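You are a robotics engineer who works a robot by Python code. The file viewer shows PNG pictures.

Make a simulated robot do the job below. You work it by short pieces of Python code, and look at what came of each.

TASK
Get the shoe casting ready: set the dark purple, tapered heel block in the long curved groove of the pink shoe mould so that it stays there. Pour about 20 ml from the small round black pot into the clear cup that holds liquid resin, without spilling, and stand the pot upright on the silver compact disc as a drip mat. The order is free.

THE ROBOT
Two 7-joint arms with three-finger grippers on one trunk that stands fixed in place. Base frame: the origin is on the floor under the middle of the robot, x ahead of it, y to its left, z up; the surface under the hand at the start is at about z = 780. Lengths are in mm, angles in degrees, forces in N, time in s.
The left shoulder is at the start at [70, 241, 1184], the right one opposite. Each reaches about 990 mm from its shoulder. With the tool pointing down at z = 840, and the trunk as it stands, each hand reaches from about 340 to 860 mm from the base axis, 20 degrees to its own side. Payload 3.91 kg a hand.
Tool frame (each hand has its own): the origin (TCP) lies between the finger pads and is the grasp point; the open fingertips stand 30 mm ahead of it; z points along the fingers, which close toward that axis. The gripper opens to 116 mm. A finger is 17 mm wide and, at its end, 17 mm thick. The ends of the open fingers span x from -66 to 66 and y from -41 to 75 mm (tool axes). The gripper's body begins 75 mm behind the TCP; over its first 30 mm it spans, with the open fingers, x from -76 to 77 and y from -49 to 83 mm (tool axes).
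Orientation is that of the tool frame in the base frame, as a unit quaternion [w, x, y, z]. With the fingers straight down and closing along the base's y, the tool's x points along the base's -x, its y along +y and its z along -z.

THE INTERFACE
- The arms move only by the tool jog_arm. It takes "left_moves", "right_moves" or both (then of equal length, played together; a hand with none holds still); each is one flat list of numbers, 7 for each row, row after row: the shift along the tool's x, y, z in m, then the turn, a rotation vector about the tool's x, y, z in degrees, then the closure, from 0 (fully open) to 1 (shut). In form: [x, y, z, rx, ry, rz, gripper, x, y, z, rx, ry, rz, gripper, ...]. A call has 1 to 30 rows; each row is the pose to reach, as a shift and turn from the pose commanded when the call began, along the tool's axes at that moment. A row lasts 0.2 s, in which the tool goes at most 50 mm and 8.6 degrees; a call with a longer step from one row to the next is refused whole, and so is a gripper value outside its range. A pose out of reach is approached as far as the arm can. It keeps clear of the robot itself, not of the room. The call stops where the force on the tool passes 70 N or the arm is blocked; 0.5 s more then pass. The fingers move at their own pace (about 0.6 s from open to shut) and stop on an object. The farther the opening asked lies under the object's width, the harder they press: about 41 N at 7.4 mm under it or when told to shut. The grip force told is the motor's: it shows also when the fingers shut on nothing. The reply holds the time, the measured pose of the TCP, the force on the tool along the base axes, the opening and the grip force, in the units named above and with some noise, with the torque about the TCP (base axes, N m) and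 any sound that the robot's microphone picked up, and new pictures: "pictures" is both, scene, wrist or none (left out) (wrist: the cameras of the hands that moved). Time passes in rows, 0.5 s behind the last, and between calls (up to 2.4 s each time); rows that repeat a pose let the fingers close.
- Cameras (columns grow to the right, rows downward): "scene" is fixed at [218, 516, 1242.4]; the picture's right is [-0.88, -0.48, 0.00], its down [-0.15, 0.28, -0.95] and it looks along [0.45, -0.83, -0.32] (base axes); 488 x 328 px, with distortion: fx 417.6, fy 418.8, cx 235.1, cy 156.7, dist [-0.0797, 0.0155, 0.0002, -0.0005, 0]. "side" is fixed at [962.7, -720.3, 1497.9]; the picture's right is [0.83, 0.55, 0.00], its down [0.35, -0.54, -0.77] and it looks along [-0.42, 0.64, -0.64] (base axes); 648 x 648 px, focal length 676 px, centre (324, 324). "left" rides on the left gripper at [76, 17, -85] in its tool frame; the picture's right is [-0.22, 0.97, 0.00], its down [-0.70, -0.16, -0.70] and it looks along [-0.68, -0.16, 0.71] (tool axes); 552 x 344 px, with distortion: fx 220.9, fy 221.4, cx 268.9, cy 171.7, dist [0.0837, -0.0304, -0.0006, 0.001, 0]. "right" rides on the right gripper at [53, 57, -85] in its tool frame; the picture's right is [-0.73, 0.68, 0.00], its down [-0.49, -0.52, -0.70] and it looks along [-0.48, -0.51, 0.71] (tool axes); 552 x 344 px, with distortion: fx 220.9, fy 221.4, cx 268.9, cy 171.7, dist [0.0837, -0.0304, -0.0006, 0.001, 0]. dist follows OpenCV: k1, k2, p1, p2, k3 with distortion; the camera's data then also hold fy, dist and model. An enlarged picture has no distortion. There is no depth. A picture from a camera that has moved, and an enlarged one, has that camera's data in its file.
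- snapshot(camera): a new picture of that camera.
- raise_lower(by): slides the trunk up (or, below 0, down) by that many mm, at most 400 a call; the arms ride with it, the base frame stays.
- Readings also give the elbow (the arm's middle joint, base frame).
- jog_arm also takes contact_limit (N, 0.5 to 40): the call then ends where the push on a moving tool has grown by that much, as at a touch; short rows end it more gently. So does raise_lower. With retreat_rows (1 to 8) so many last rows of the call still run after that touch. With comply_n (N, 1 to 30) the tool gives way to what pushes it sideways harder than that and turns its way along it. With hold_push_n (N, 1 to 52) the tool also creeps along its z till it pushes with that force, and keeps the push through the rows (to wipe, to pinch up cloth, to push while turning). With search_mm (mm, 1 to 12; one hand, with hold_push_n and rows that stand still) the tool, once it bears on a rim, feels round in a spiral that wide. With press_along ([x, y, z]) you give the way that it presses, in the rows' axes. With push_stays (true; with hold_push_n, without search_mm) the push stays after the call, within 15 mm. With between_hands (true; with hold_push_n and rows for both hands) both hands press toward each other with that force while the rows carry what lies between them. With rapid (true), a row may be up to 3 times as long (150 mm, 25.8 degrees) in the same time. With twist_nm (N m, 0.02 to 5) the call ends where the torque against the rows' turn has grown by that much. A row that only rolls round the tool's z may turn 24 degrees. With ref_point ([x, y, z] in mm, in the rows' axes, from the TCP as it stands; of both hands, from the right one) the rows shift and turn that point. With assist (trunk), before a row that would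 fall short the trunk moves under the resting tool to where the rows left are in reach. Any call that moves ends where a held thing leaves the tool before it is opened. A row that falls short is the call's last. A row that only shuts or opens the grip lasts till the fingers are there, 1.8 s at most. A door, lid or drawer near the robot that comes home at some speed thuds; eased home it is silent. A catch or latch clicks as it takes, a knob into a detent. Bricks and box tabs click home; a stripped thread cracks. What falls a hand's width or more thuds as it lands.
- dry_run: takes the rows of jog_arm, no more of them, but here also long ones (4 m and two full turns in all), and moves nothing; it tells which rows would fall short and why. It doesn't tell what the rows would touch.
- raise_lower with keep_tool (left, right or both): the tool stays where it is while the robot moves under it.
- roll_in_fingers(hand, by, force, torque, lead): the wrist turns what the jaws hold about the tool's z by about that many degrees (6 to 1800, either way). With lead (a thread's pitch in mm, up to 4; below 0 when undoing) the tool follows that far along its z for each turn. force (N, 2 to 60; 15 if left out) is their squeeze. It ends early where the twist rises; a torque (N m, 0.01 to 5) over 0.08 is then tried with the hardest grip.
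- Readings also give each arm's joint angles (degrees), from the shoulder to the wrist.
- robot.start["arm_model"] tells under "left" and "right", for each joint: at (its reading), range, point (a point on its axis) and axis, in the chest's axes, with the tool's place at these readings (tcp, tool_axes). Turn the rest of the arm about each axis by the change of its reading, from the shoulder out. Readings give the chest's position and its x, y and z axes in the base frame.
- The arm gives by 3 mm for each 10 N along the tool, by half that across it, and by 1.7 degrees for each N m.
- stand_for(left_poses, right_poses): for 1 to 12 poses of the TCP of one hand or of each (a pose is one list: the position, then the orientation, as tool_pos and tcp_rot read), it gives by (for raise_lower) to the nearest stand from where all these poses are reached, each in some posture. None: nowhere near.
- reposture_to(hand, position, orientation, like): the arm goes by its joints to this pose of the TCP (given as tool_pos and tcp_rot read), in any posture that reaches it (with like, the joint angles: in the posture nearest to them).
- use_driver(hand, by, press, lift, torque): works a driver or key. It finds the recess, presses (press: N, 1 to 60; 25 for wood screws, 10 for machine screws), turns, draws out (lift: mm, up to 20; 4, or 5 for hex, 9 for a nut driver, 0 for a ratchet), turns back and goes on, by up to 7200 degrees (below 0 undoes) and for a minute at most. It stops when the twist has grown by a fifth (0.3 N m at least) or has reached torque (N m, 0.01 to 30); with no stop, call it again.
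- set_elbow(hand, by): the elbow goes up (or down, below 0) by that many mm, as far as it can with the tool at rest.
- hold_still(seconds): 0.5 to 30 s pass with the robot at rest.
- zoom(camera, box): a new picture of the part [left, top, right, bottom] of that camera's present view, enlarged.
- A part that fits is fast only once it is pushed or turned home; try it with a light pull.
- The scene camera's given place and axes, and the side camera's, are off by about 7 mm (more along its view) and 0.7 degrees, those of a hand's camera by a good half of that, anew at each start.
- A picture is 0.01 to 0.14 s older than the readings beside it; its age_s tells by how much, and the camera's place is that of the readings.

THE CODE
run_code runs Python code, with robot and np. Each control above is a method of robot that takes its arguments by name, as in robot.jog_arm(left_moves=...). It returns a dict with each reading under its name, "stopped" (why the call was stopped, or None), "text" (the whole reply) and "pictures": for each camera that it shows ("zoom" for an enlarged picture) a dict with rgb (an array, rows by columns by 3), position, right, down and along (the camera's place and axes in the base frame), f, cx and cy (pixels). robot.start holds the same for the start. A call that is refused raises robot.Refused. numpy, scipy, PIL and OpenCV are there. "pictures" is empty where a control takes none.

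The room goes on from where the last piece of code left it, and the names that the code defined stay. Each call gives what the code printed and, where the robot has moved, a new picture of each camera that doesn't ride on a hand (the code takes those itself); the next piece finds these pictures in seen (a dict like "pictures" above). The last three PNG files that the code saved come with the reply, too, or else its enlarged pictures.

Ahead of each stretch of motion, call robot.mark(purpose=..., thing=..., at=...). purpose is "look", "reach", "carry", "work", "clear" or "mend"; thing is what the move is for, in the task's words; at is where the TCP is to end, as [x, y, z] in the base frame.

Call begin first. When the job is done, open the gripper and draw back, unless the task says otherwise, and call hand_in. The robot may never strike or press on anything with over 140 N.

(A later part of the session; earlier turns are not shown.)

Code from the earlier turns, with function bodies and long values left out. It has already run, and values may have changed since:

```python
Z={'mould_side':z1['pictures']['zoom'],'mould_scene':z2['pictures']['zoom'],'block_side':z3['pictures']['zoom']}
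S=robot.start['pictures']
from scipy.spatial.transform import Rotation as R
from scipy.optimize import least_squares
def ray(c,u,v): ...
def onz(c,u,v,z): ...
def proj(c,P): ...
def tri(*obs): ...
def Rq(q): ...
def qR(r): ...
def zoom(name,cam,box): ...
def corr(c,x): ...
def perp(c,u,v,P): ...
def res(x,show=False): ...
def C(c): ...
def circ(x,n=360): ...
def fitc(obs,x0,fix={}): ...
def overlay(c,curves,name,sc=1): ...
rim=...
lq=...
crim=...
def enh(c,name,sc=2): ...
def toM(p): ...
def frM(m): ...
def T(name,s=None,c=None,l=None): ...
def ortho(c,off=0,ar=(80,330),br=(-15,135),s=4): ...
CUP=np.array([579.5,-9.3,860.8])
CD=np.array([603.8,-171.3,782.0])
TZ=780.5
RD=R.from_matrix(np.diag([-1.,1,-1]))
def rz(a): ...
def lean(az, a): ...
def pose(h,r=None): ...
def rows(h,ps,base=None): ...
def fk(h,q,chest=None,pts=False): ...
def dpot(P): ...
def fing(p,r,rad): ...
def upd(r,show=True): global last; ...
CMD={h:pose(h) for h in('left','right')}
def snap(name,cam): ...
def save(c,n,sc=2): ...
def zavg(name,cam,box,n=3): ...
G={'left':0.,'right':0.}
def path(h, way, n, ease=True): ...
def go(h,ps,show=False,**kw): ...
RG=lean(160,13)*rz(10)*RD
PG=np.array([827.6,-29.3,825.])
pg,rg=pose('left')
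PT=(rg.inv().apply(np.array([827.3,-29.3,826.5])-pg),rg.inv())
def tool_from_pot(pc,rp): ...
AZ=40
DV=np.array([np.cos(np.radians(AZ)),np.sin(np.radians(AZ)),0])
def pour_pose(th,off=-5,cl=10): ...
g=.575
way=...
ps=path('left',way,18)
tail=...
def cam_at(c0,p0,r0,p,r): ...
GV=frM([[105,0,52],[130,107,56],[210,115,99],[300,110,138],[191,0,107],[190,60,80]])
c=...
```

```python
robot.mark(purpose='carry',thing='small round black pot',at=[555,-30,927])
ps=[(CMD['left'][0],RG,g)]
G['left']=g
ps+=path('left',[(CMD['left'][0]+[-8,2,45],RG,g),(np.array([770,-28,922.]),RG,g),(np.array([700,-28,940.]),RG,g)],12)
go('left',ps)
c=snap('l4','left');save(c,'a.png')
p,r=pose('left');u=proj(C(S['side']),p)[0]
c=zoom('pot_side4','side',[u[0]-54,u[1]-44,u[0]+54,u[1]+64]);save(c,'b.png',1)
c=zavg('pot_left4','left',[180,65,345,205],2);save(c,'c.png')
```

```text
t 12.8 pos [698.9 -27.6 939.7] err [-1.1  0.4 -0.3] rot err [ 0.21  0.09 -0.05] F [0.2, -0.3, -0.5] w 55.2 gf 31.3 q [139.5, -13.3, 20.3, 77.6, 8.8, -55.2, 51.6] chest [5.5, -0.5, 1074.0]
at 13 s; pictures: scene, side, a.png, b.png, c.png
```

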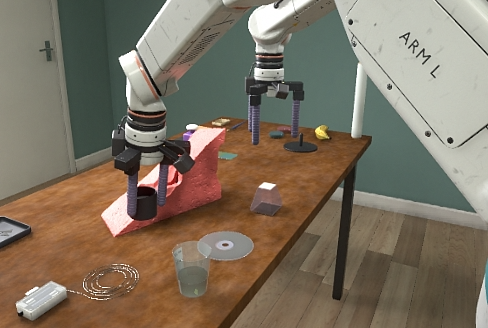

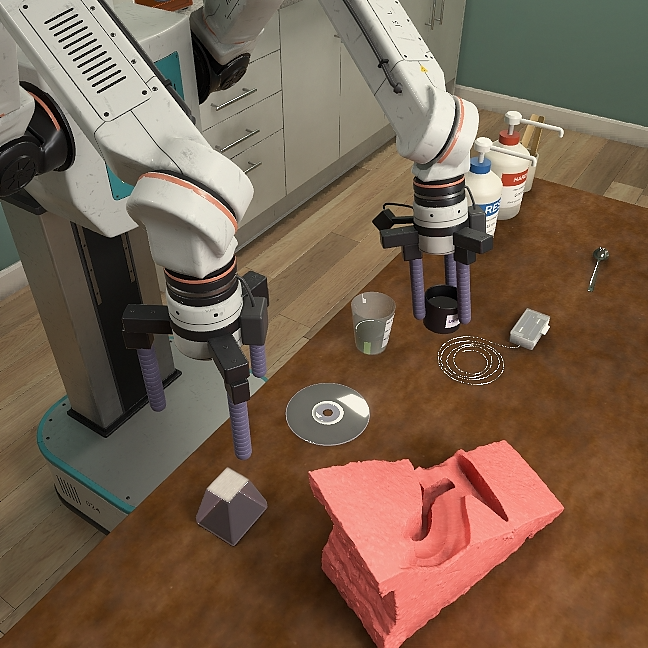

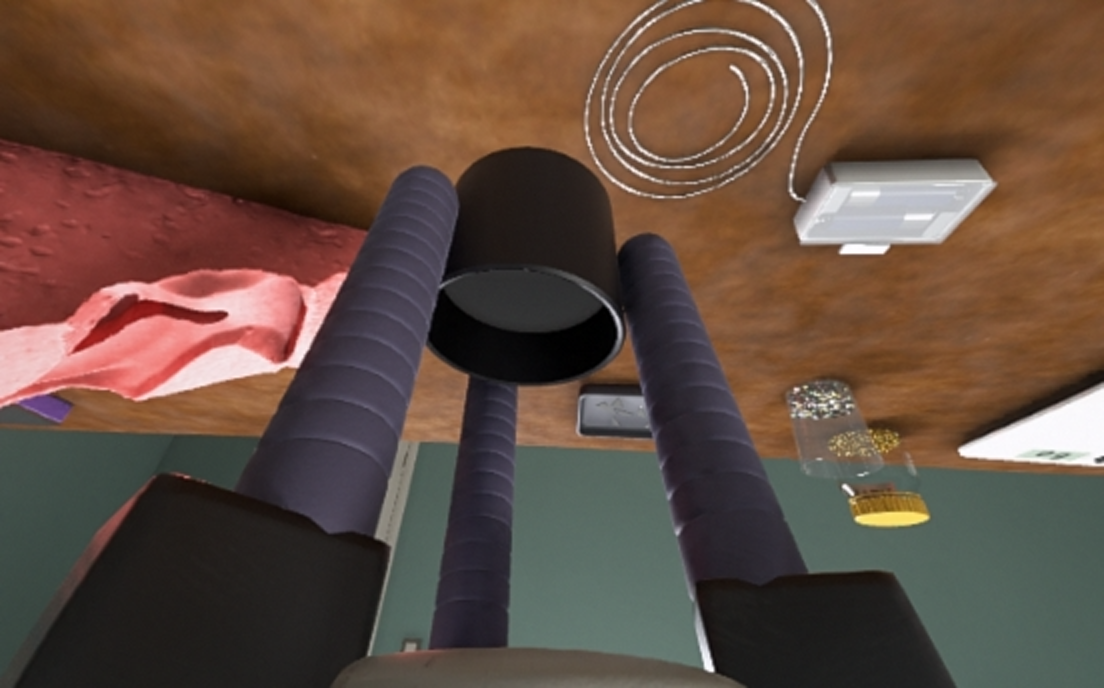

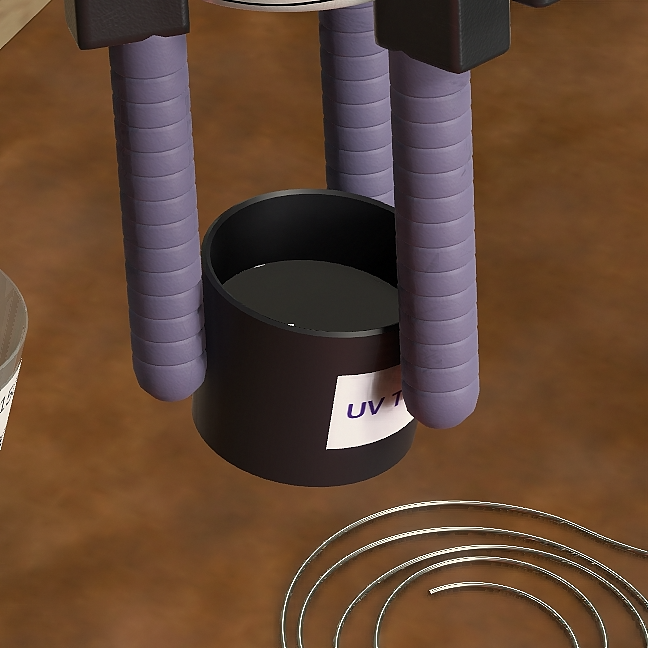

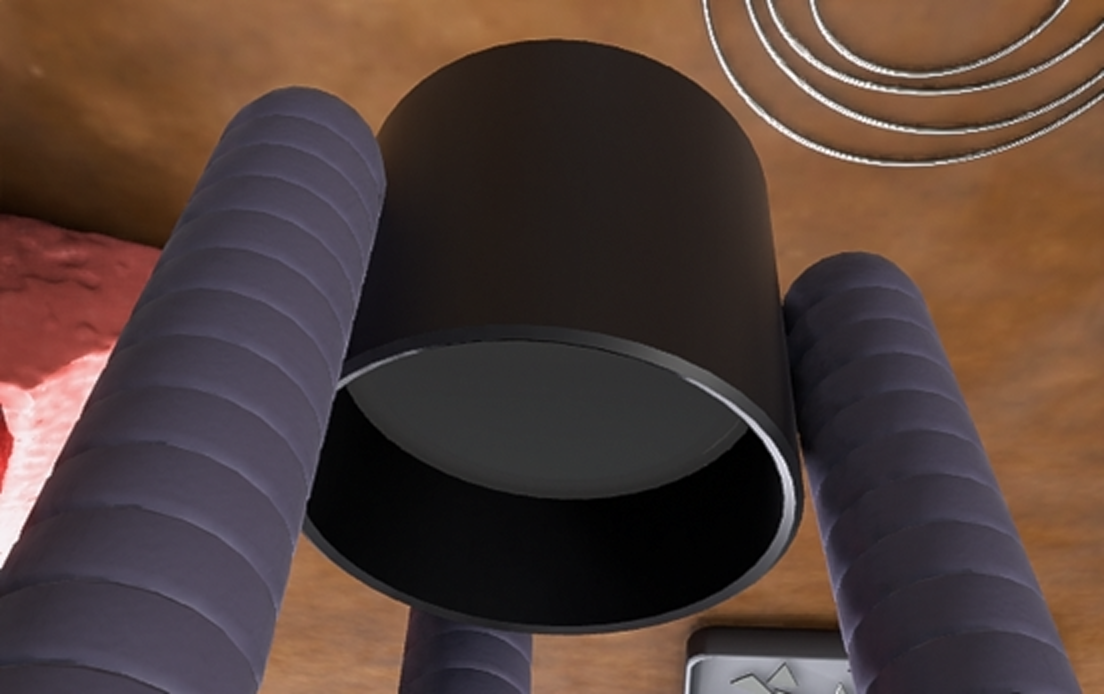

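```python
zavg('g_left4','left',[0,115,160,215],2);enh(Z['g_left4'],'c.png')
def ring(pc,rp,rad,dz,n=360):
    t=np.linspace(0,2*np.pi,n);return pc+rp.apply(np.c_[rad*np.cos(t),rad*np.sin(t),np.full(n,dz)])
def sd(q,p):
    d=q-p;i=min(np.argmin((d*d).sum(1)),len(q)-2);t=q[i+1]-q[i];t/=np.linalg.norm(t);return t[0]*d[i][1]-t[1]*d[i][0]
L4,S4=C(Z['pot_left4']),C(Z['pot_side4'])
ob=[(L4,28,0,np.array([(520,325),(400,339),(700,369),(803,495),(560,634),(400,603),(720,600),(305,525)])/2),(L4,27,-45.5,np.array([(560,39),(450,63),(680,75)])/2),
(S4,28,0,np.array([(201,256),(305,189),(360,337),(250,315),(240,203)])),(S4,27,-45.5,np.array([(320,487),(240,467),(390,468)]))]
def f(x):
    rp=R.from_rotvec([x[3],x[4],0]);r=[]
    for c,rad,dz,pts in ob:
        q=proj(c,ring(x[:3]+(x[5:8] if c is L4 else 0),rp,rad+(x[8] if dz else 0),dz,1500));r+=[sd(q,p) for p in pts]
    return r+list(x[5:8]/1.)+[x[8]]
s=least_squares(f,np.r_[p+r.apply(PT[0]),0,0,0,0,0,0]);print(s.x[:3],np.degrees(s.x[3:5]),s.x[5:],s.fun.round(1),'pred',p+r.apply(PT[0]))
pc,rp=s.x[:3],R.from_rotvec([s.x[3],s.x[4],0])
overlay(Z['pot_side4'],[ring(pc,rp,28,0),ring(pc,rp,27,-45.5)],'a.png')
save(Z['pot_left2'],'b.png')
def potvol(th,H=43.2,r1=26,r0=25,drop=0):
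    z=np.linspace(-H,0,400);rr=r1+(r1-r0)*z/H
    if th==0: return np.trapezoid(np.pi*rr**2*(z<-drop),z)/1000
    x0=r1+(z+drop/np.cos(np.radians(th)))/np.tan(np.radians(th));c=np.clip(x0/rr,-1,1)
    return np.trapezoid(rr**2*(np.arccos(c)-c*np.sqrt(1-c*c)),z)/1000
V0=potvol(0,drop=19.5);print(V0,[(t,round(V0-potvol(t),1),round(V0-potvol(t,drop=-1.5),1)) for t in range(34,60,2)])
```

```text
[698.56 -26.66 939.41] [-0.27 -0.29] [ 1.   -1.14 -1.13 -1.51] [ 0.2  0.1  0.6  0.5 -1.  -1.8  0.9  3.1 -0.5 -0.9  0.6 -0.8  0.9  0.1  0.1  0.6  0.3  1.3  0.2  1.  -1.1 -1.1 -1.5] pred [699.3 -27.3 939.4]
47.47560664788906 [(34, np.float64(-4.4), np.float64(-8.1)), (36, np.float64(-1.7), np.float64(-5.4)), (38, np.float64(1.2), np.float64(-2.7)), (40, np.float64(4.2), np.float64(0.2)), (42, np.float64(7.4), np.float64(3.3)), (44, np.float64(10.5), np.float64(6.5)), (46, np.float64(13.4), np.float64(9.5)), (48, np.float64(16.3), np.float64(12.5)), (50, np.float64(19.0), np.float64(15.3)), (52, np.float64(21.5), np.float64(18.0)), (54, np.float64(23.9), np.float64(20.5)), (56, np.float64(26.2), np.float64(22.9)), (58, np.float64(28.4), np.float64(25.2))]
at 13 s; pictures: c.png, a.png, b.png
```

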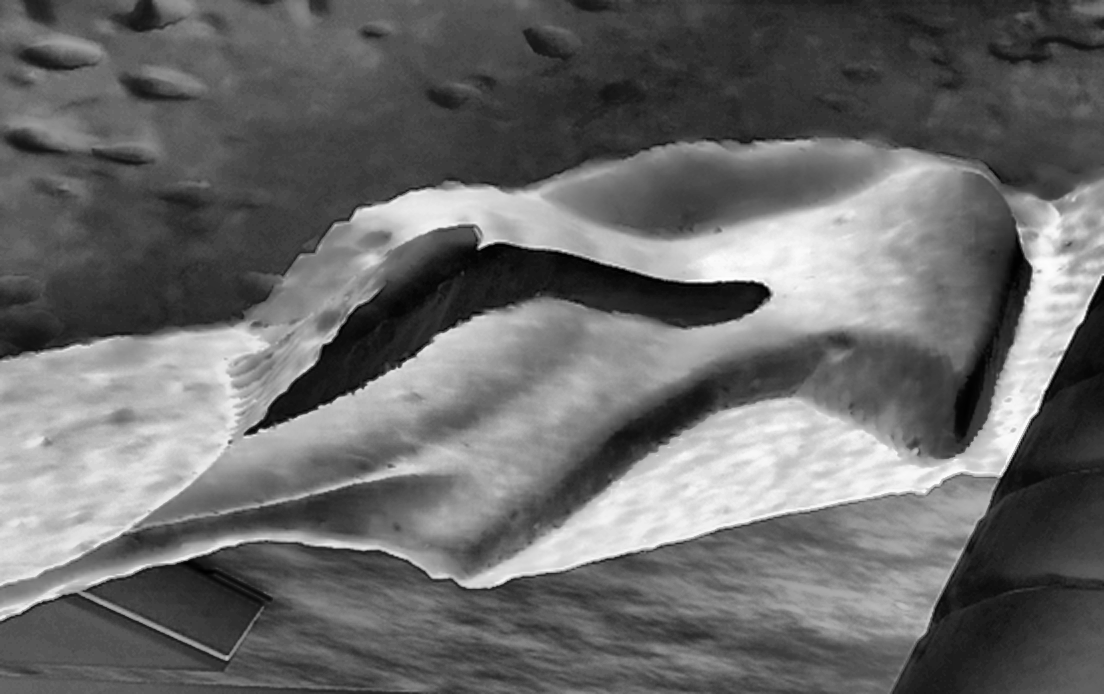

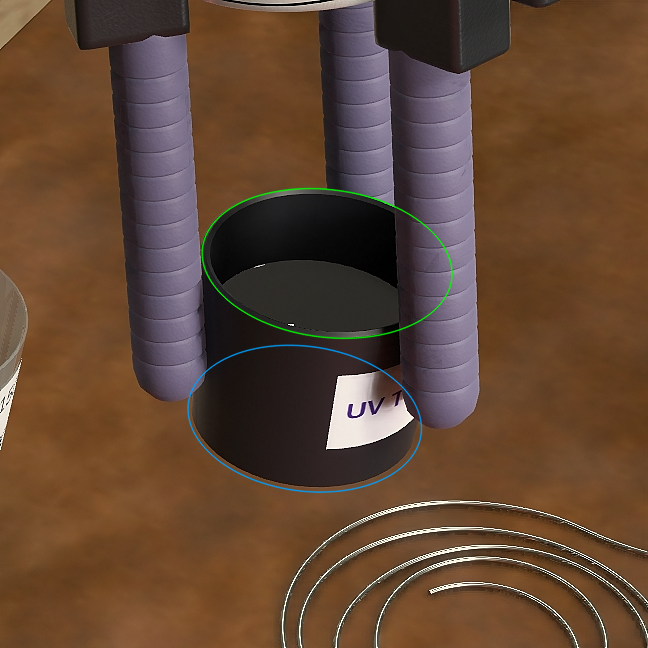

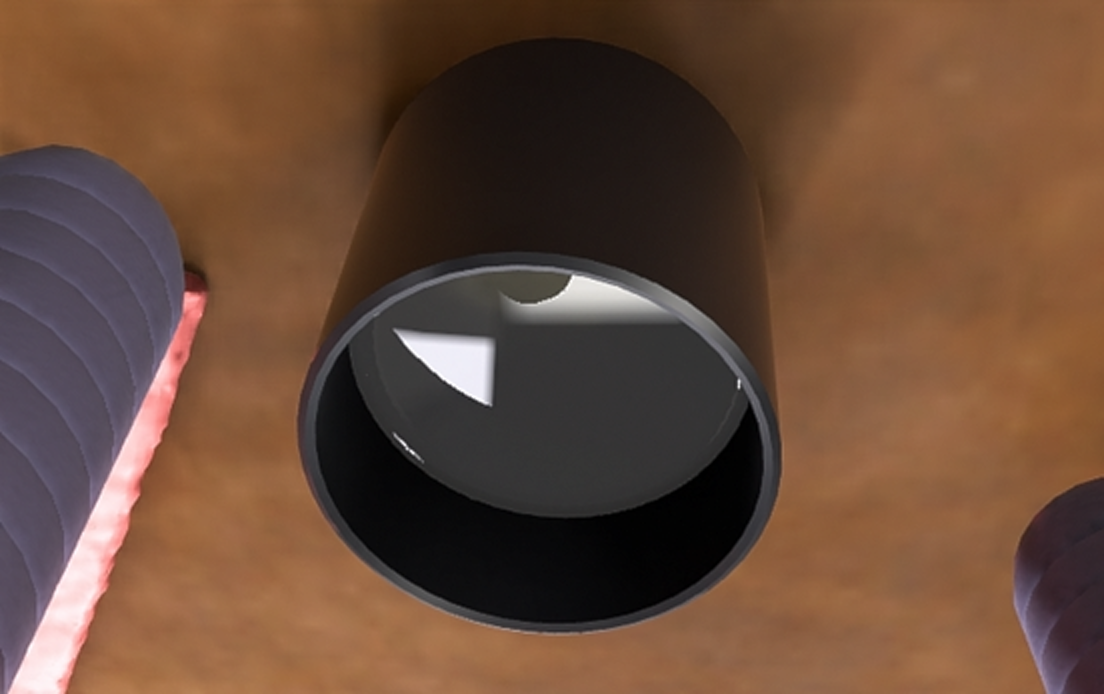

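```python
PT=(r.inv().apply(pc+[0.3,-.3,-.3]-p),r.inv()*rp)
tp=pour_pose(28,cl=10)
robot.mark(purpose='carry',thing='small round black pot',at=[float(x) for x in tp[0].round()])
ps=path('left',[(np.array([620,-29,937.]),lean(AZ,5)*RG,g),(*pour_pose(19,off=6,cl=16),g),(*tp,g)],13)
go('left',ps)
def potnow():
    p,r=pose('left');return p+r.apply(PT[0]),r*PT[1]
def look(tag,lev=811.53):
    pc,rp=potnow();print('lip',pc+rp.apply(DV*28),'tilt',np.degrees(np.arccos(rp.apply([0,0,1])[2])))
    a=zoom('ps'+tag,'side',[300,225,440,365]);b=zoom('pc'+tag,'scene',[110,180,285,305])
    save(a,'a.png',1);save(b,'b.png');save(snap('l'+tag,'left'),'c.png')
look('5')
```

```text
t 15.8 pos [556.4 -26.9 924.6] err [-0.62  1.95 -0.4 ] rot err [ 0.26  0.01 -0.01] F [-1.1, 0.6, -0.6] w 55.2 gf 30.4 q [141.6, 3.9, 29.6, 97.1, 19.4, -58.2, 47.7] chest [5.3, -0.0, 1074.0]
lip [575.06 -10.51 910.83] tilt 27.83816670507013
at 17 s; pictures: scene, side, a.png, b.png, c.png
```

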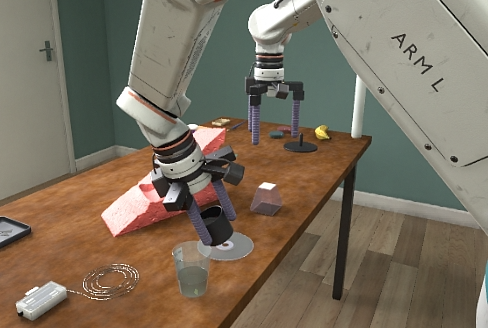

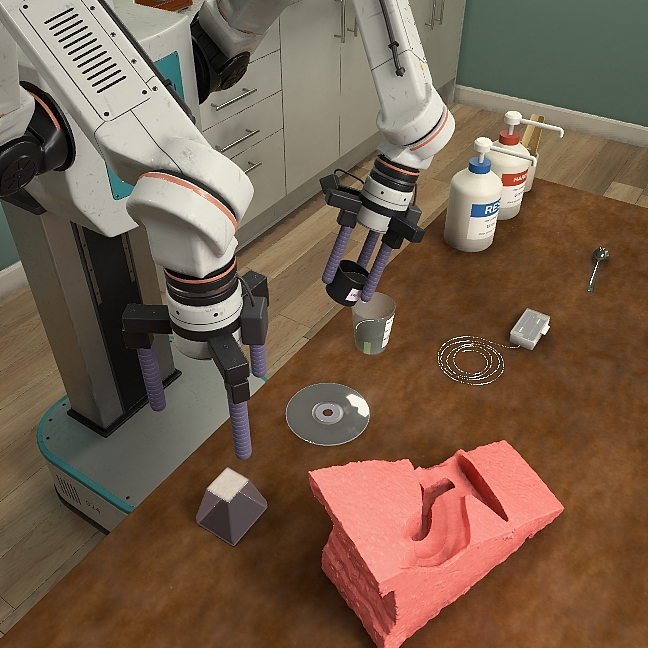

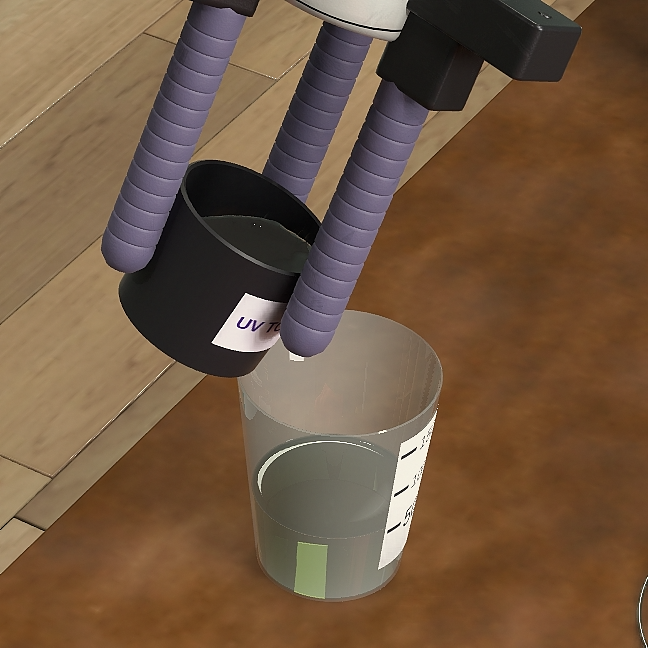

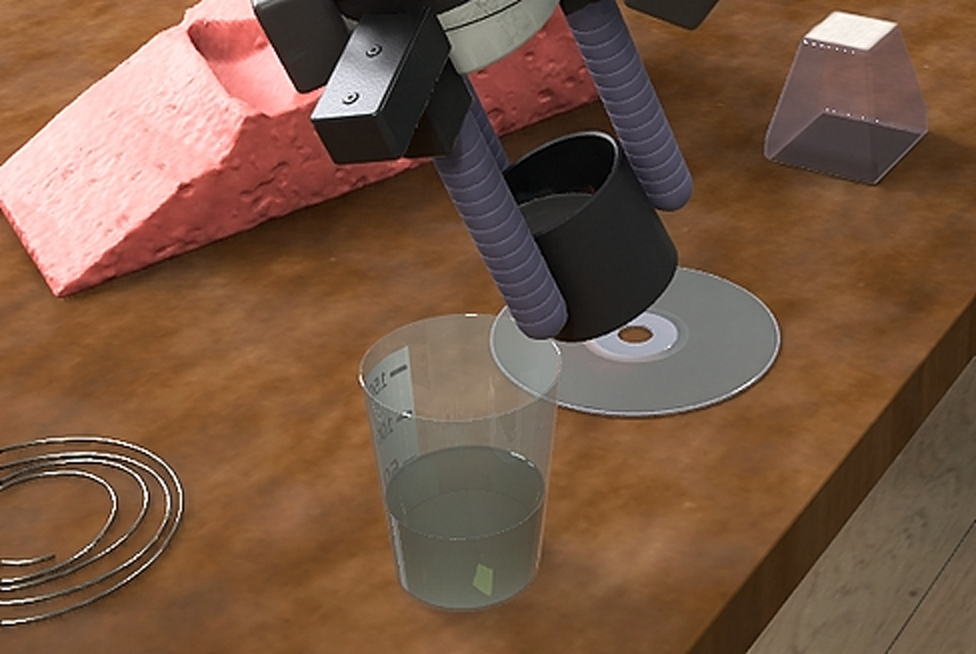

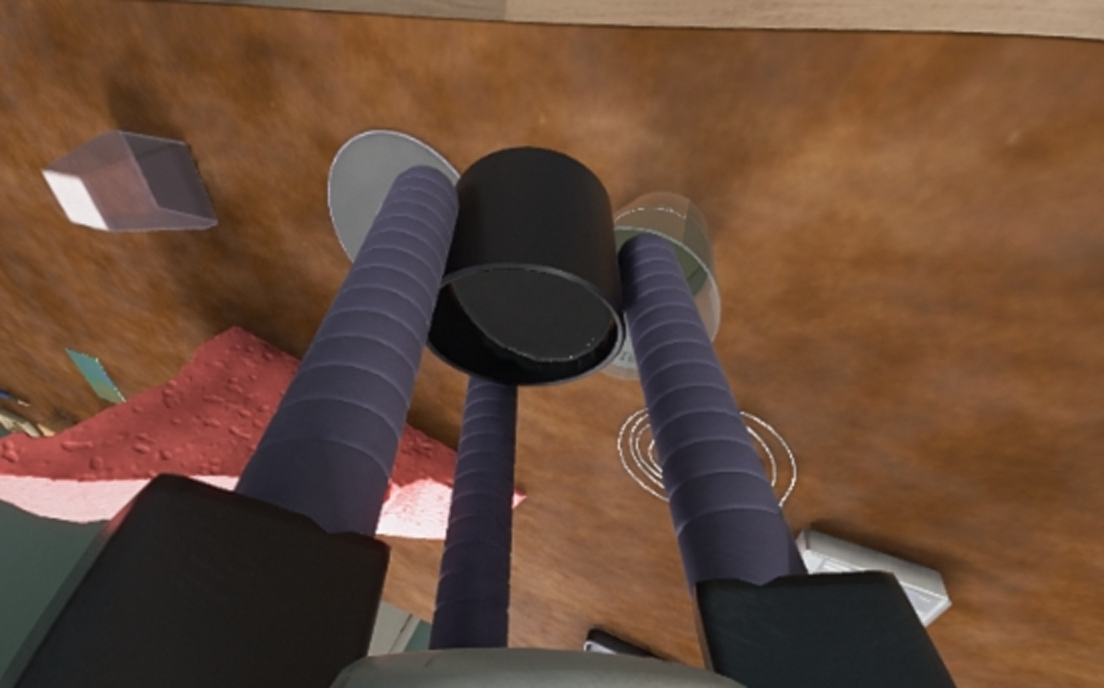

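```python
from scipy.spatial.distance import cdist
for t in (30,40,50,58):
    p,r=pour_pose(t,off=-4,cl=9);print(t,[round(cdist(f,circ(crim)).min()-8.5,1) for f in fing(p,r,36.2)])
robot.mark(purpose='work',thing='small round black pot',at=[float(x) for x in pour_pose(47)[0].round()])
ths=[29.5,31.5,33.3,34.8]+list(np.linspace(36,47,15))
go('left',[(*pour_pose(t,off=-4,cl=9),g) for t in ths])
def cupr(z): return 27.02+(z-811.53)*(33.0-27.02)/(860.8-811.53)
def cupv(z): a,b=27.02,cupr(z);return np.pi*(z-811.53)*(a*a+a*b+b*b)/3000
def lev(v):
    zz=np.linspace(805,840,3000);return np.interp(v,cupv(zz),zz)
def levpic(tag):
    a=zoom('cs'+tag,'side',[325,275,425,375]);b=zoom('cc'+tag,'scene',[150,220,270,305])
    save(a,'a.png',1);save(b,'b.png')
    for v in(0,10,15,20,25):
        z=lev(v);K=circ([579.42,-9.37,z,cupr(z)]);qa=proj(C(a),K);qb=proj(C(b),K)*2+.5
        print(v,round(z,1),'side top/bot',qa[:,1].min().round(1),qa[:,1].max().round(1),'scene x2',qb[:,1].min().round(1),qb[:,1].max().round(1))
levpic('6');save(snap('l6','left'),'c.png')
```

```text
30 [np.float64(23.0), np.float64(60.2), np.float64(33.7)]
40 [np.float64(22.0), np.float64(64.7), np.float64(31.7)]
50 [np.float64(20.5), np.float64(67.3), np.float64(28.7)]
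58 [np.float64(18.8), np.float64(68.1), np.float64(25.7)]
t 21.5 pos [559.6 -23.  921.6] err [-2.67  1.44 -0.53] rot err [ 0.17 -0.13 -0.07] F [-0.4, -0.5, -1.3] w 55.2 gf 31.2 q [130.4, 12.1, 33.1, 89.4, 28.7, -72.4, 48.2] chest [5.4, -0.8, 1074.2]
0 811.5 side top/bot 284.1 428.6 scene x2 354.2 490.9
10 815.8 side top/bot 269.4 416.5 scene x2 337.7 476.1
15 817.9 side top/bot 262.2 410.6 scene x2 329.6 468.9
20 819.9 side top/bot 255.1 404.8 scene x2 321.7 461.8
25 821.9 side top/bot 248.2 399.0 scene x2 313.9 454.8
at 23 s; pictures: scene, side, a.png, b.png, c.png
```

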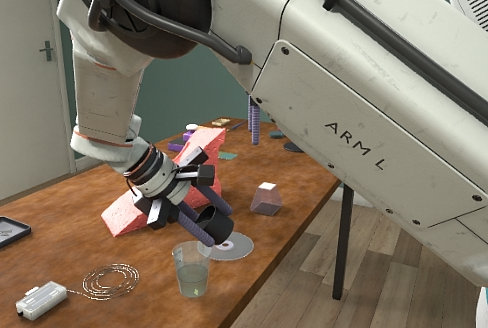

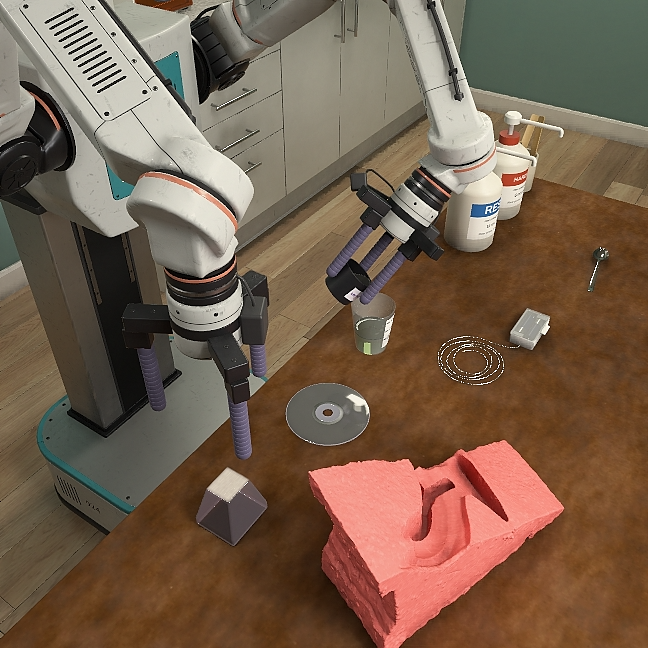

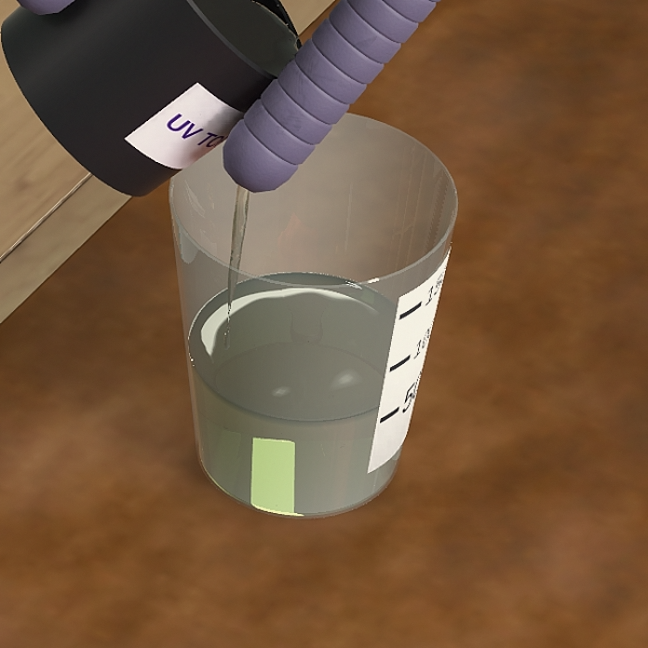

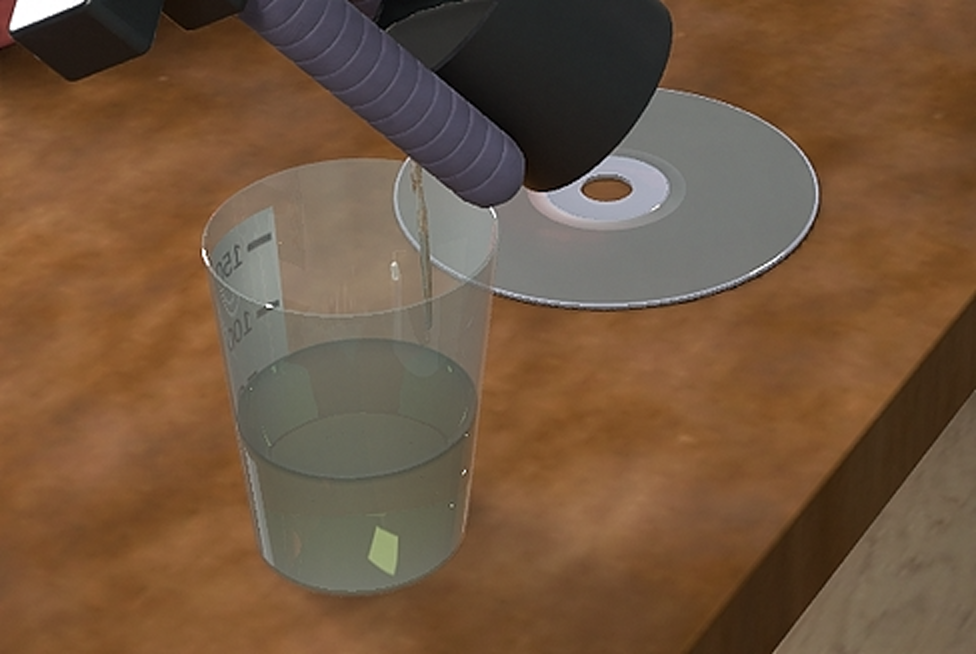

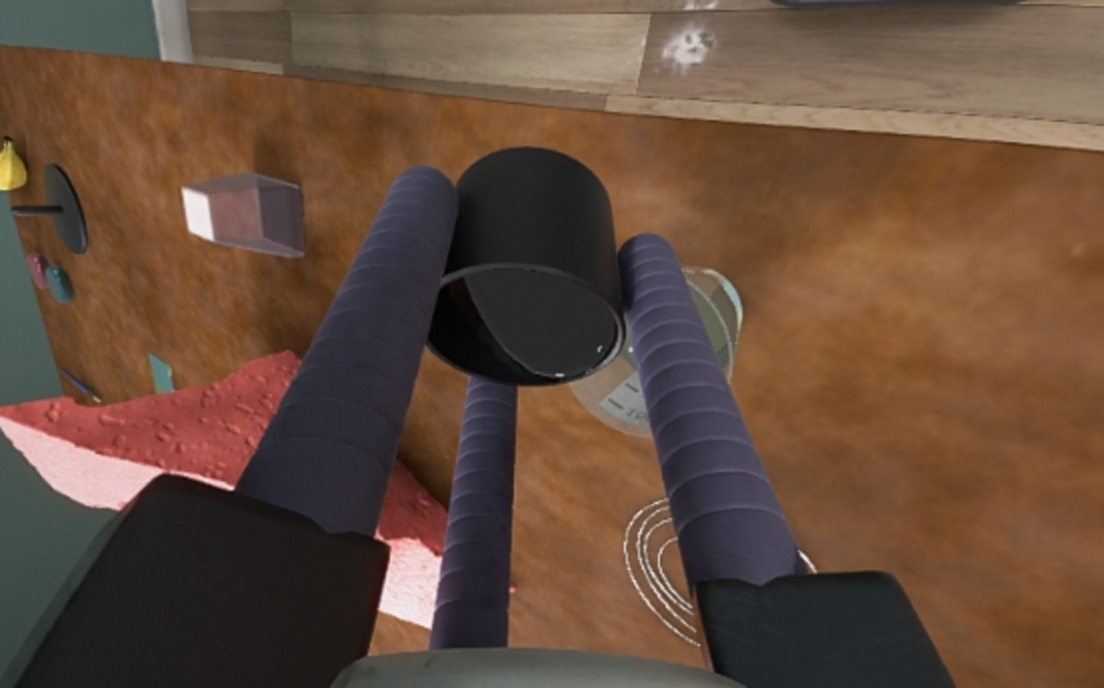

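```python
from scipy.ndimage import map_coordinates,gaussian_filter
def level(c):
    im=gaussian_filter(c['rgb'][...,0].astype(float),1.0);cc=C(c);zs=np.arange(809,825,.1);sc=[]
    a0=np.arctan2(*(CUP-cc['position'])[1::-1]);t=a0+np.radians(np.r_[np.linspace(-70,-8,60),np.linspace(8,40 if c['cam']=='side' else 70,50)])
    for z in zs:
        P=lambda z:proj(cc,np.c_[579.42+cupr(z)*np.cos(t),-9.37+cupr(z)*np.sin(t),np.full(len(t),z)])
        a,b=P(z+.4),P(z-.4);d=map_coordinates(im,a.T[::-1],order=1)-map_coordinates(im,b.T[::-1],order=1);sc.append(np.clip(d,-12,12).mean())
    return round(float(cupv(zs[np.argmax(gaussian_filter(np.array(sc),1.5))])),1)
print([level(Z[k]) for k in('cup_side','cup_scene','cs6','cc6')])
a=zoom('cs7','side',[325,275,425,375]);b=zoom('cc7','scene',[150,220,270,305]);print(level(a),level(b))
```

```text
[0.6, 0.6, 8.6, 10.5]
13.6 14.3
at 26 s; pictures: 084_zoom.png, 085_zoom.png
```

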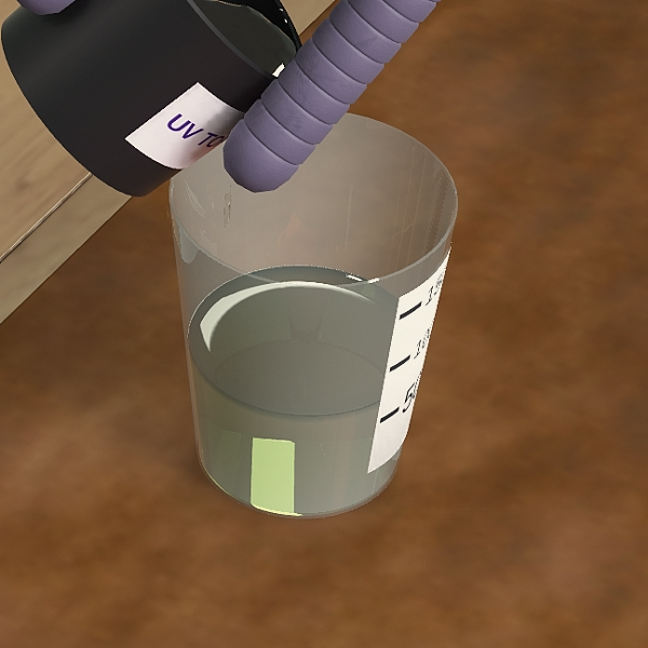

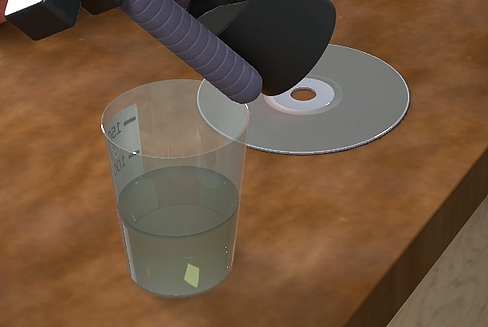

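```python
for uv in [(381,420),(390,369),(399,317)]:
    o,d=ray(C(Z['cup_side']),*uv);tt=np.arange(900,1150,.05);P=o+tt[:,None]*d
    i=np.argmax(np.linalg.norm(P[:,:2]-CUP[:2],axis=1)<cupr(P[:,2])+.9);print('mark z',P[i,2].round(1),'ml over start',cupv(P[i,2]).round(1))
go('left',[(*pour_pose(t,off=o,cl=9),g) for t,o in zip([47.3,48,49,50,51,51.8,52.2],[-2,1,4,6,7,7,7])])
for i in range(10):
    a=zoom('cs8','side',[325,275,425,375]);v=level(a)-.6;print(v)
    if v>=19.2: break
if v>=18.5:
    go('left',[(*pour_pose(t,off=7,cl=10),g) for t in [49,44,38,32,27,24]])
levpic('9');print(level(Z['cs9'])-.6,level(Z['cc9'])-.6)
```

```text
mark z 809.4 ml over start -4.8
mark z 827.2 ml over start 38.4
mark z 844.8 ml over start 88.4
t 27.6 pos [570.5 -15.5 921.2] err [-1.73  0.58  0.6 ] rot err [-0.22  0.05  0.05] F [0.0, 0.0, -0.8] w 55.2 gf 30.1 q [126.3, 14.3, 34.1, 85.5, 31.8, -77.9, 48.8] chest [5.5, -0.7, 1074.2]
16.9
17.4
18.099999999999998
18.599999999999998
19.099999999999998
19.099999999999998
19.799999999999997
t 30.9 pos [564.2 -20.4 925.1] err [-1.32  1.31  0.47] rot err [0.03 0.05 0.07] F [0.2, 0.1, -0.6] w 55.2 gf 30.2 q [143.1, 2.5, 28.4, 97.7, 17.4, -56.1, 47.2] chest [5.3, -1.2, 1074.2]
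0 811.5 side top/bot 284.1 428.6 scene x2 354.2 490.9
10 815.8 side top/bot 269.4 416.5 scene x2 337.7 476.1
15 817.9 side top/bot 262.2 410.6 scene x2 329.6 468.9
20 819.9 side top/bot 255.1 404.8 scene x2 321.7 461.8
25 821.9 side top/bot 248.2 399.0 scene x2 313.9 454.8
20.599999999999998 21.299999999999997
at 31 s; pictures: scene, side, a.png, b.png
```

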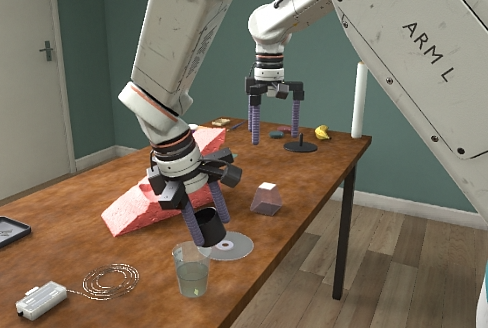

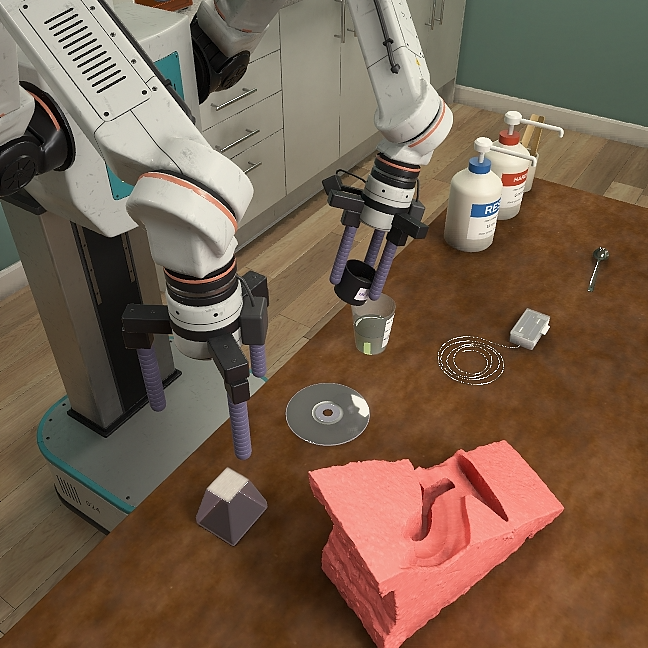

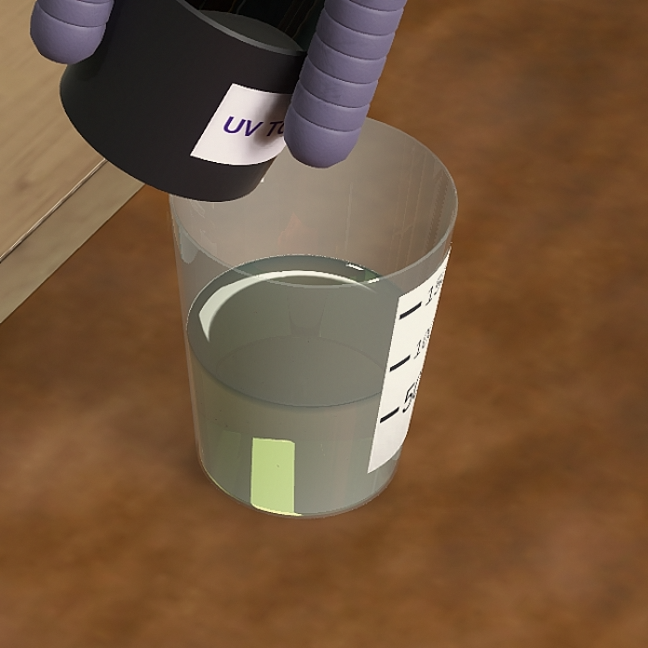

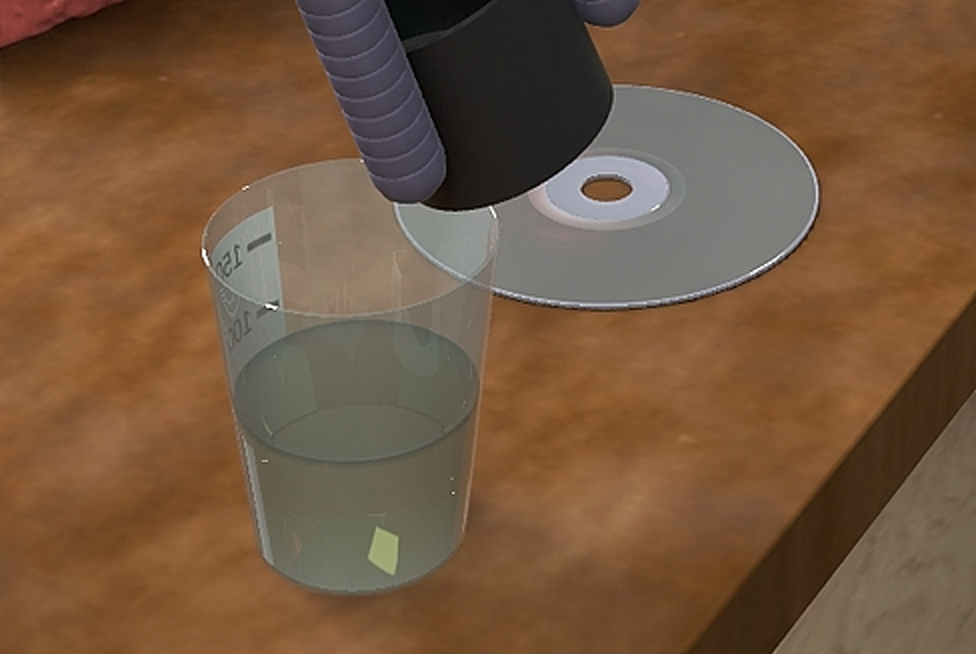

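```python
pd_,rd_=tool_from_pot(np.array([CD[0],CD[1],827.4]),rz(0))
pd_=pd_+[.8,-.8,0]
robot.mark(purpose='carry',thing='small round black pot',at=[float(x) for x in pd_.round()])
ps=path('left',[(np.array([574,-58,929.]),lean(AZ,10)*rd_,g),(np.array([594,-130,908.]),rd_,g),(pd_+[0,1,35],rd_,g),(pd_+[0,0,7],rd_,g)],14)
go('left',ps)
r=go('left',[(pd_+[0,0,z],rd_,g) for z in(5,3,1.5,0,-1,-2)],contact_limit=3)
save(zoom('cd2','side',[274,345,394,465]),'a.png',1);save(zoom('cd3','scene',[160,190,295,280]),'b.png')
```

```text
t 36.6 pos [ 604.1 -173.8  834.3] err [-0.54 -1.05 -0.69] rot err [-0.16 -0.06 -0.11] F [0.2, 0.6, -0.3] w 55.2 gf 31.0 q [120.3, -9.9, 51.1, 80.1, -42.3, -59.5, 99.1] chest [4.0, -2.0, 1073.9]
t 38.0 pos [ 603.6 -171.8  826.3] err [-1.04  0.95  0.31] rot err [-0.16 -0.06 -0.11] F [-0.6, -0.1, 0.0] w 55.2 gf 30.6 q [119.3, -9.7, 51.3, 80.2, -43.8, -59.3, 99.8] chest [4.2, -1.9, 1073.7]
at 38 s; pictures: scene, side, a.png, b.png
```

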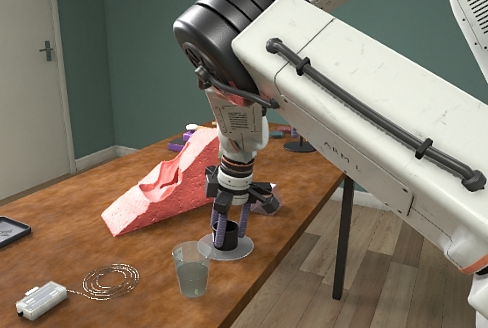

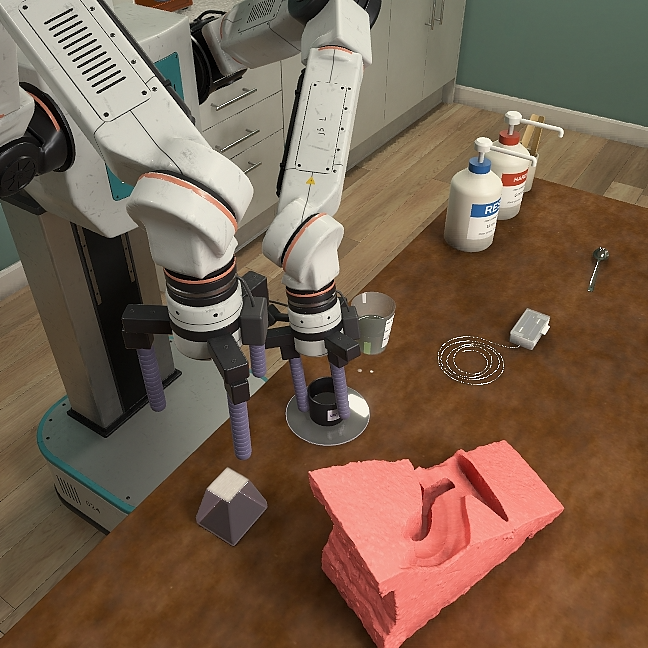

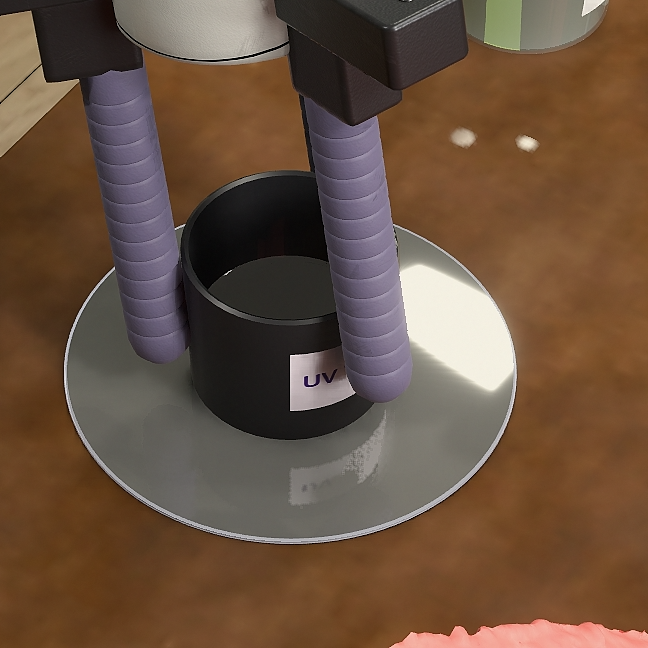

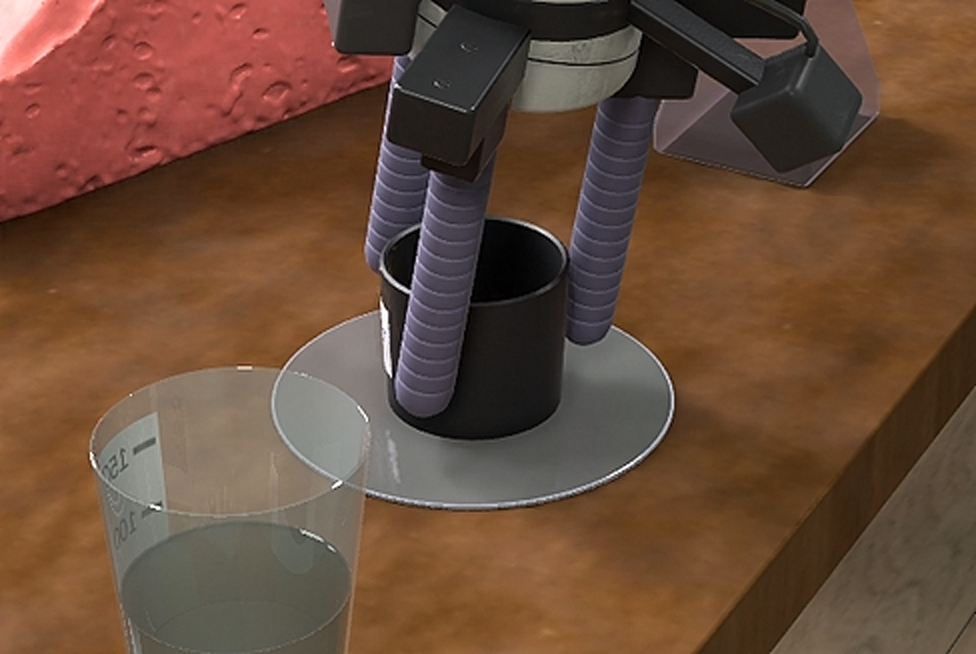

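```python
r=go('left',[(pd_+[0,0,z],rd_,g) for z in(-2.8,-3.6,-4.4,-5.2)],contact_limit=2.5)
print(r['text'])
```

```text
STOPPED stopped in row 2 (left hand): the force on the tool changed by as much as was asked; the commanded pose now lies on the row's line, as far along as the tool got
t 38.9 pos [ 603.1 -171.4  827. ] err [-1.54  1.35  4.21] rot err [-0.17  0.06 -0.12] F [-0.6, -0.2, 1.0] w 55.2 gf 30.5 q [119.2, -9.7, 51.3, 80.0, -43.6, -59.5, 99.6] chest [3.9, -2.0, 1073.7]
t: 38.9
left_tool_pos: [603.1, -171.4, 827.0]
left_tcp_rot: [0.099, -0.085, 0.99, -0.045]
left_contact_force: [-0.6, -0.2, 1.0]
left_ft_torque: [0.02, 0.04, 0.0]
left_width: 55.2
left_grasp_force: 30.5
left_joint angles: [119.2, -9.7, 51.3, 80.0, -43.6, -59.5, 99.6]
left_elbow: [394.3, 152.3, 1231.7]
right_tool_pos: [602.8, -377.5, 997.1]
right_tcp_rot: [-0.001, 0.001, 1.0, 0.001]
right_contact_force: [0.6, 0.2, 0.4]
right_ft_torque: [-0.02, 0.03, 0.02]
right_width: 115.8
right_grasp_force: 0.1
right_joint angles: [155.2, 8.4, -11.0, 94.0, 16.2, -70.4, 7.5]
right_elbow: [253.6, -301.7, 1391.9]
left joints allow a turn about the tool's z of: [290.0, -70.0]
trunk travel left (down, up): [-611.0, 229.0]
chest position: [3.9, -2.0, 1073.7]
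chest axes: [[1.0, 0.0, -0.0041], [0.0, 1.0, 0.0016], [0.0041, -0.0016, 1.0]]
stopped in row 2 (left hand): the force on the tool changed by as much as was asked; the commanded pose now lies on the row's line, as far along as the tool got
at 39 s; pictures: scene, side
```

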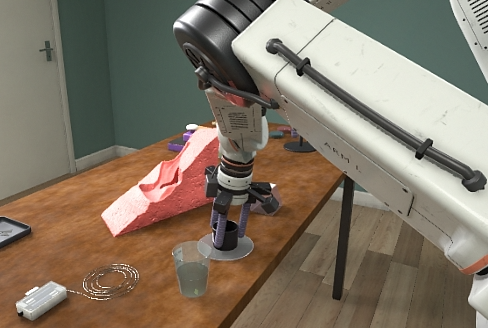

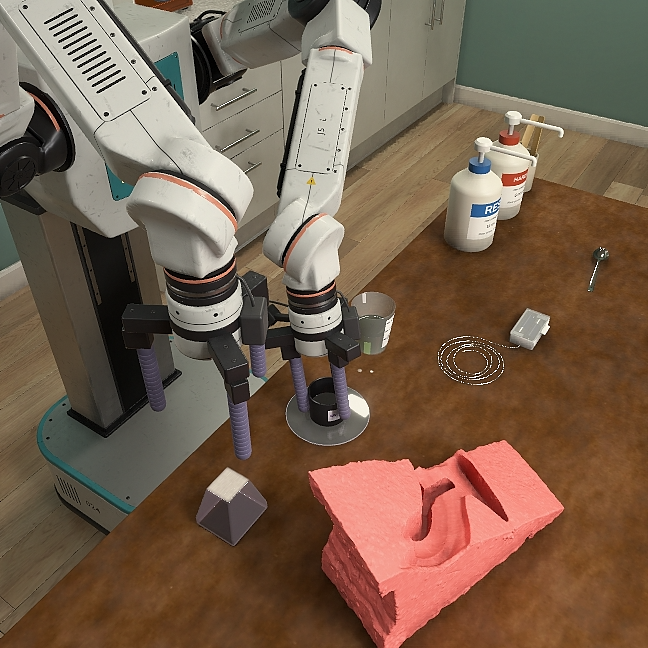

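```python
p0,r0=CMD['left']
up=(np.array([665,-135,1075.]),rz(-14)*RD)
c=cam_at(C(Z['l3']),pg,rg,*up);print(c['position'],(2*proj(c,GV)).round().tolist())
park=(np.array([715,75,1060.]),rz(-45)*RD)
c=cam_at(C(Z['l3']),pg,rg,*park);print(c['position'],(2*proj(c,GV)).round().tolist())
G['left']=.3
ps=[(p0,r0,.46),(p0,r0,.3)]+path('left',[(p0-r0.apply([0,0,60]),r0,.26),(np.array([605,-155,975.]),lean(160,7)*RD,0),(*up,0)],11)
d=robot.dry_run(left_moves=rows('left',ps+[(*park,0)]))['text'];print(d)
if 'every row' in d:
    robot.mark(purpose='clear',thing='small round black pot',at=[665,-135,1075])
    go('left',ps)
    c=snap('l7','left');save(c,'a.png')
    q=proj(C(c),GV);zavg('g_left7','left',[q[:,0].min()-10,q[:,1].min()-10,q[:,0].max()+10,q[:,1].max()+10],3);enh(Z['g_left7'],'b.png');save(Z['g_left7'],'c.png')
```

```text
[ 594.43  -95.09 1158.48] [[556.0, 263.0], [543.0, 354.0], [465.0, 398.0], [365.0, 436.0], [452.0, 314.0], [474.0, 344.0]]
[ 675.06  145.55 1143.48] [[472.0, 369.0], [519.0, 427.0], [472.0, 485.0], [411.0, 538.0], [406.0, 444.0], [452.0, 446.0]]
every row is in reach
t 42.5 pos [ 666.4 -136.3 1075.8] err [ 1.4 -1.3  0.8] rot err [0.36 0.07 0.11] F [-0.3, 0.1, -0.3] w 116.0 gf 0.2 q [121.0, -12.4, 65.4, 39.8, -8.4, -117.3, 73.1] chest [4.2, -1.8, 1073.6]
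at 43 s; pictures: scene, side, a.png, b.png, c.png
```

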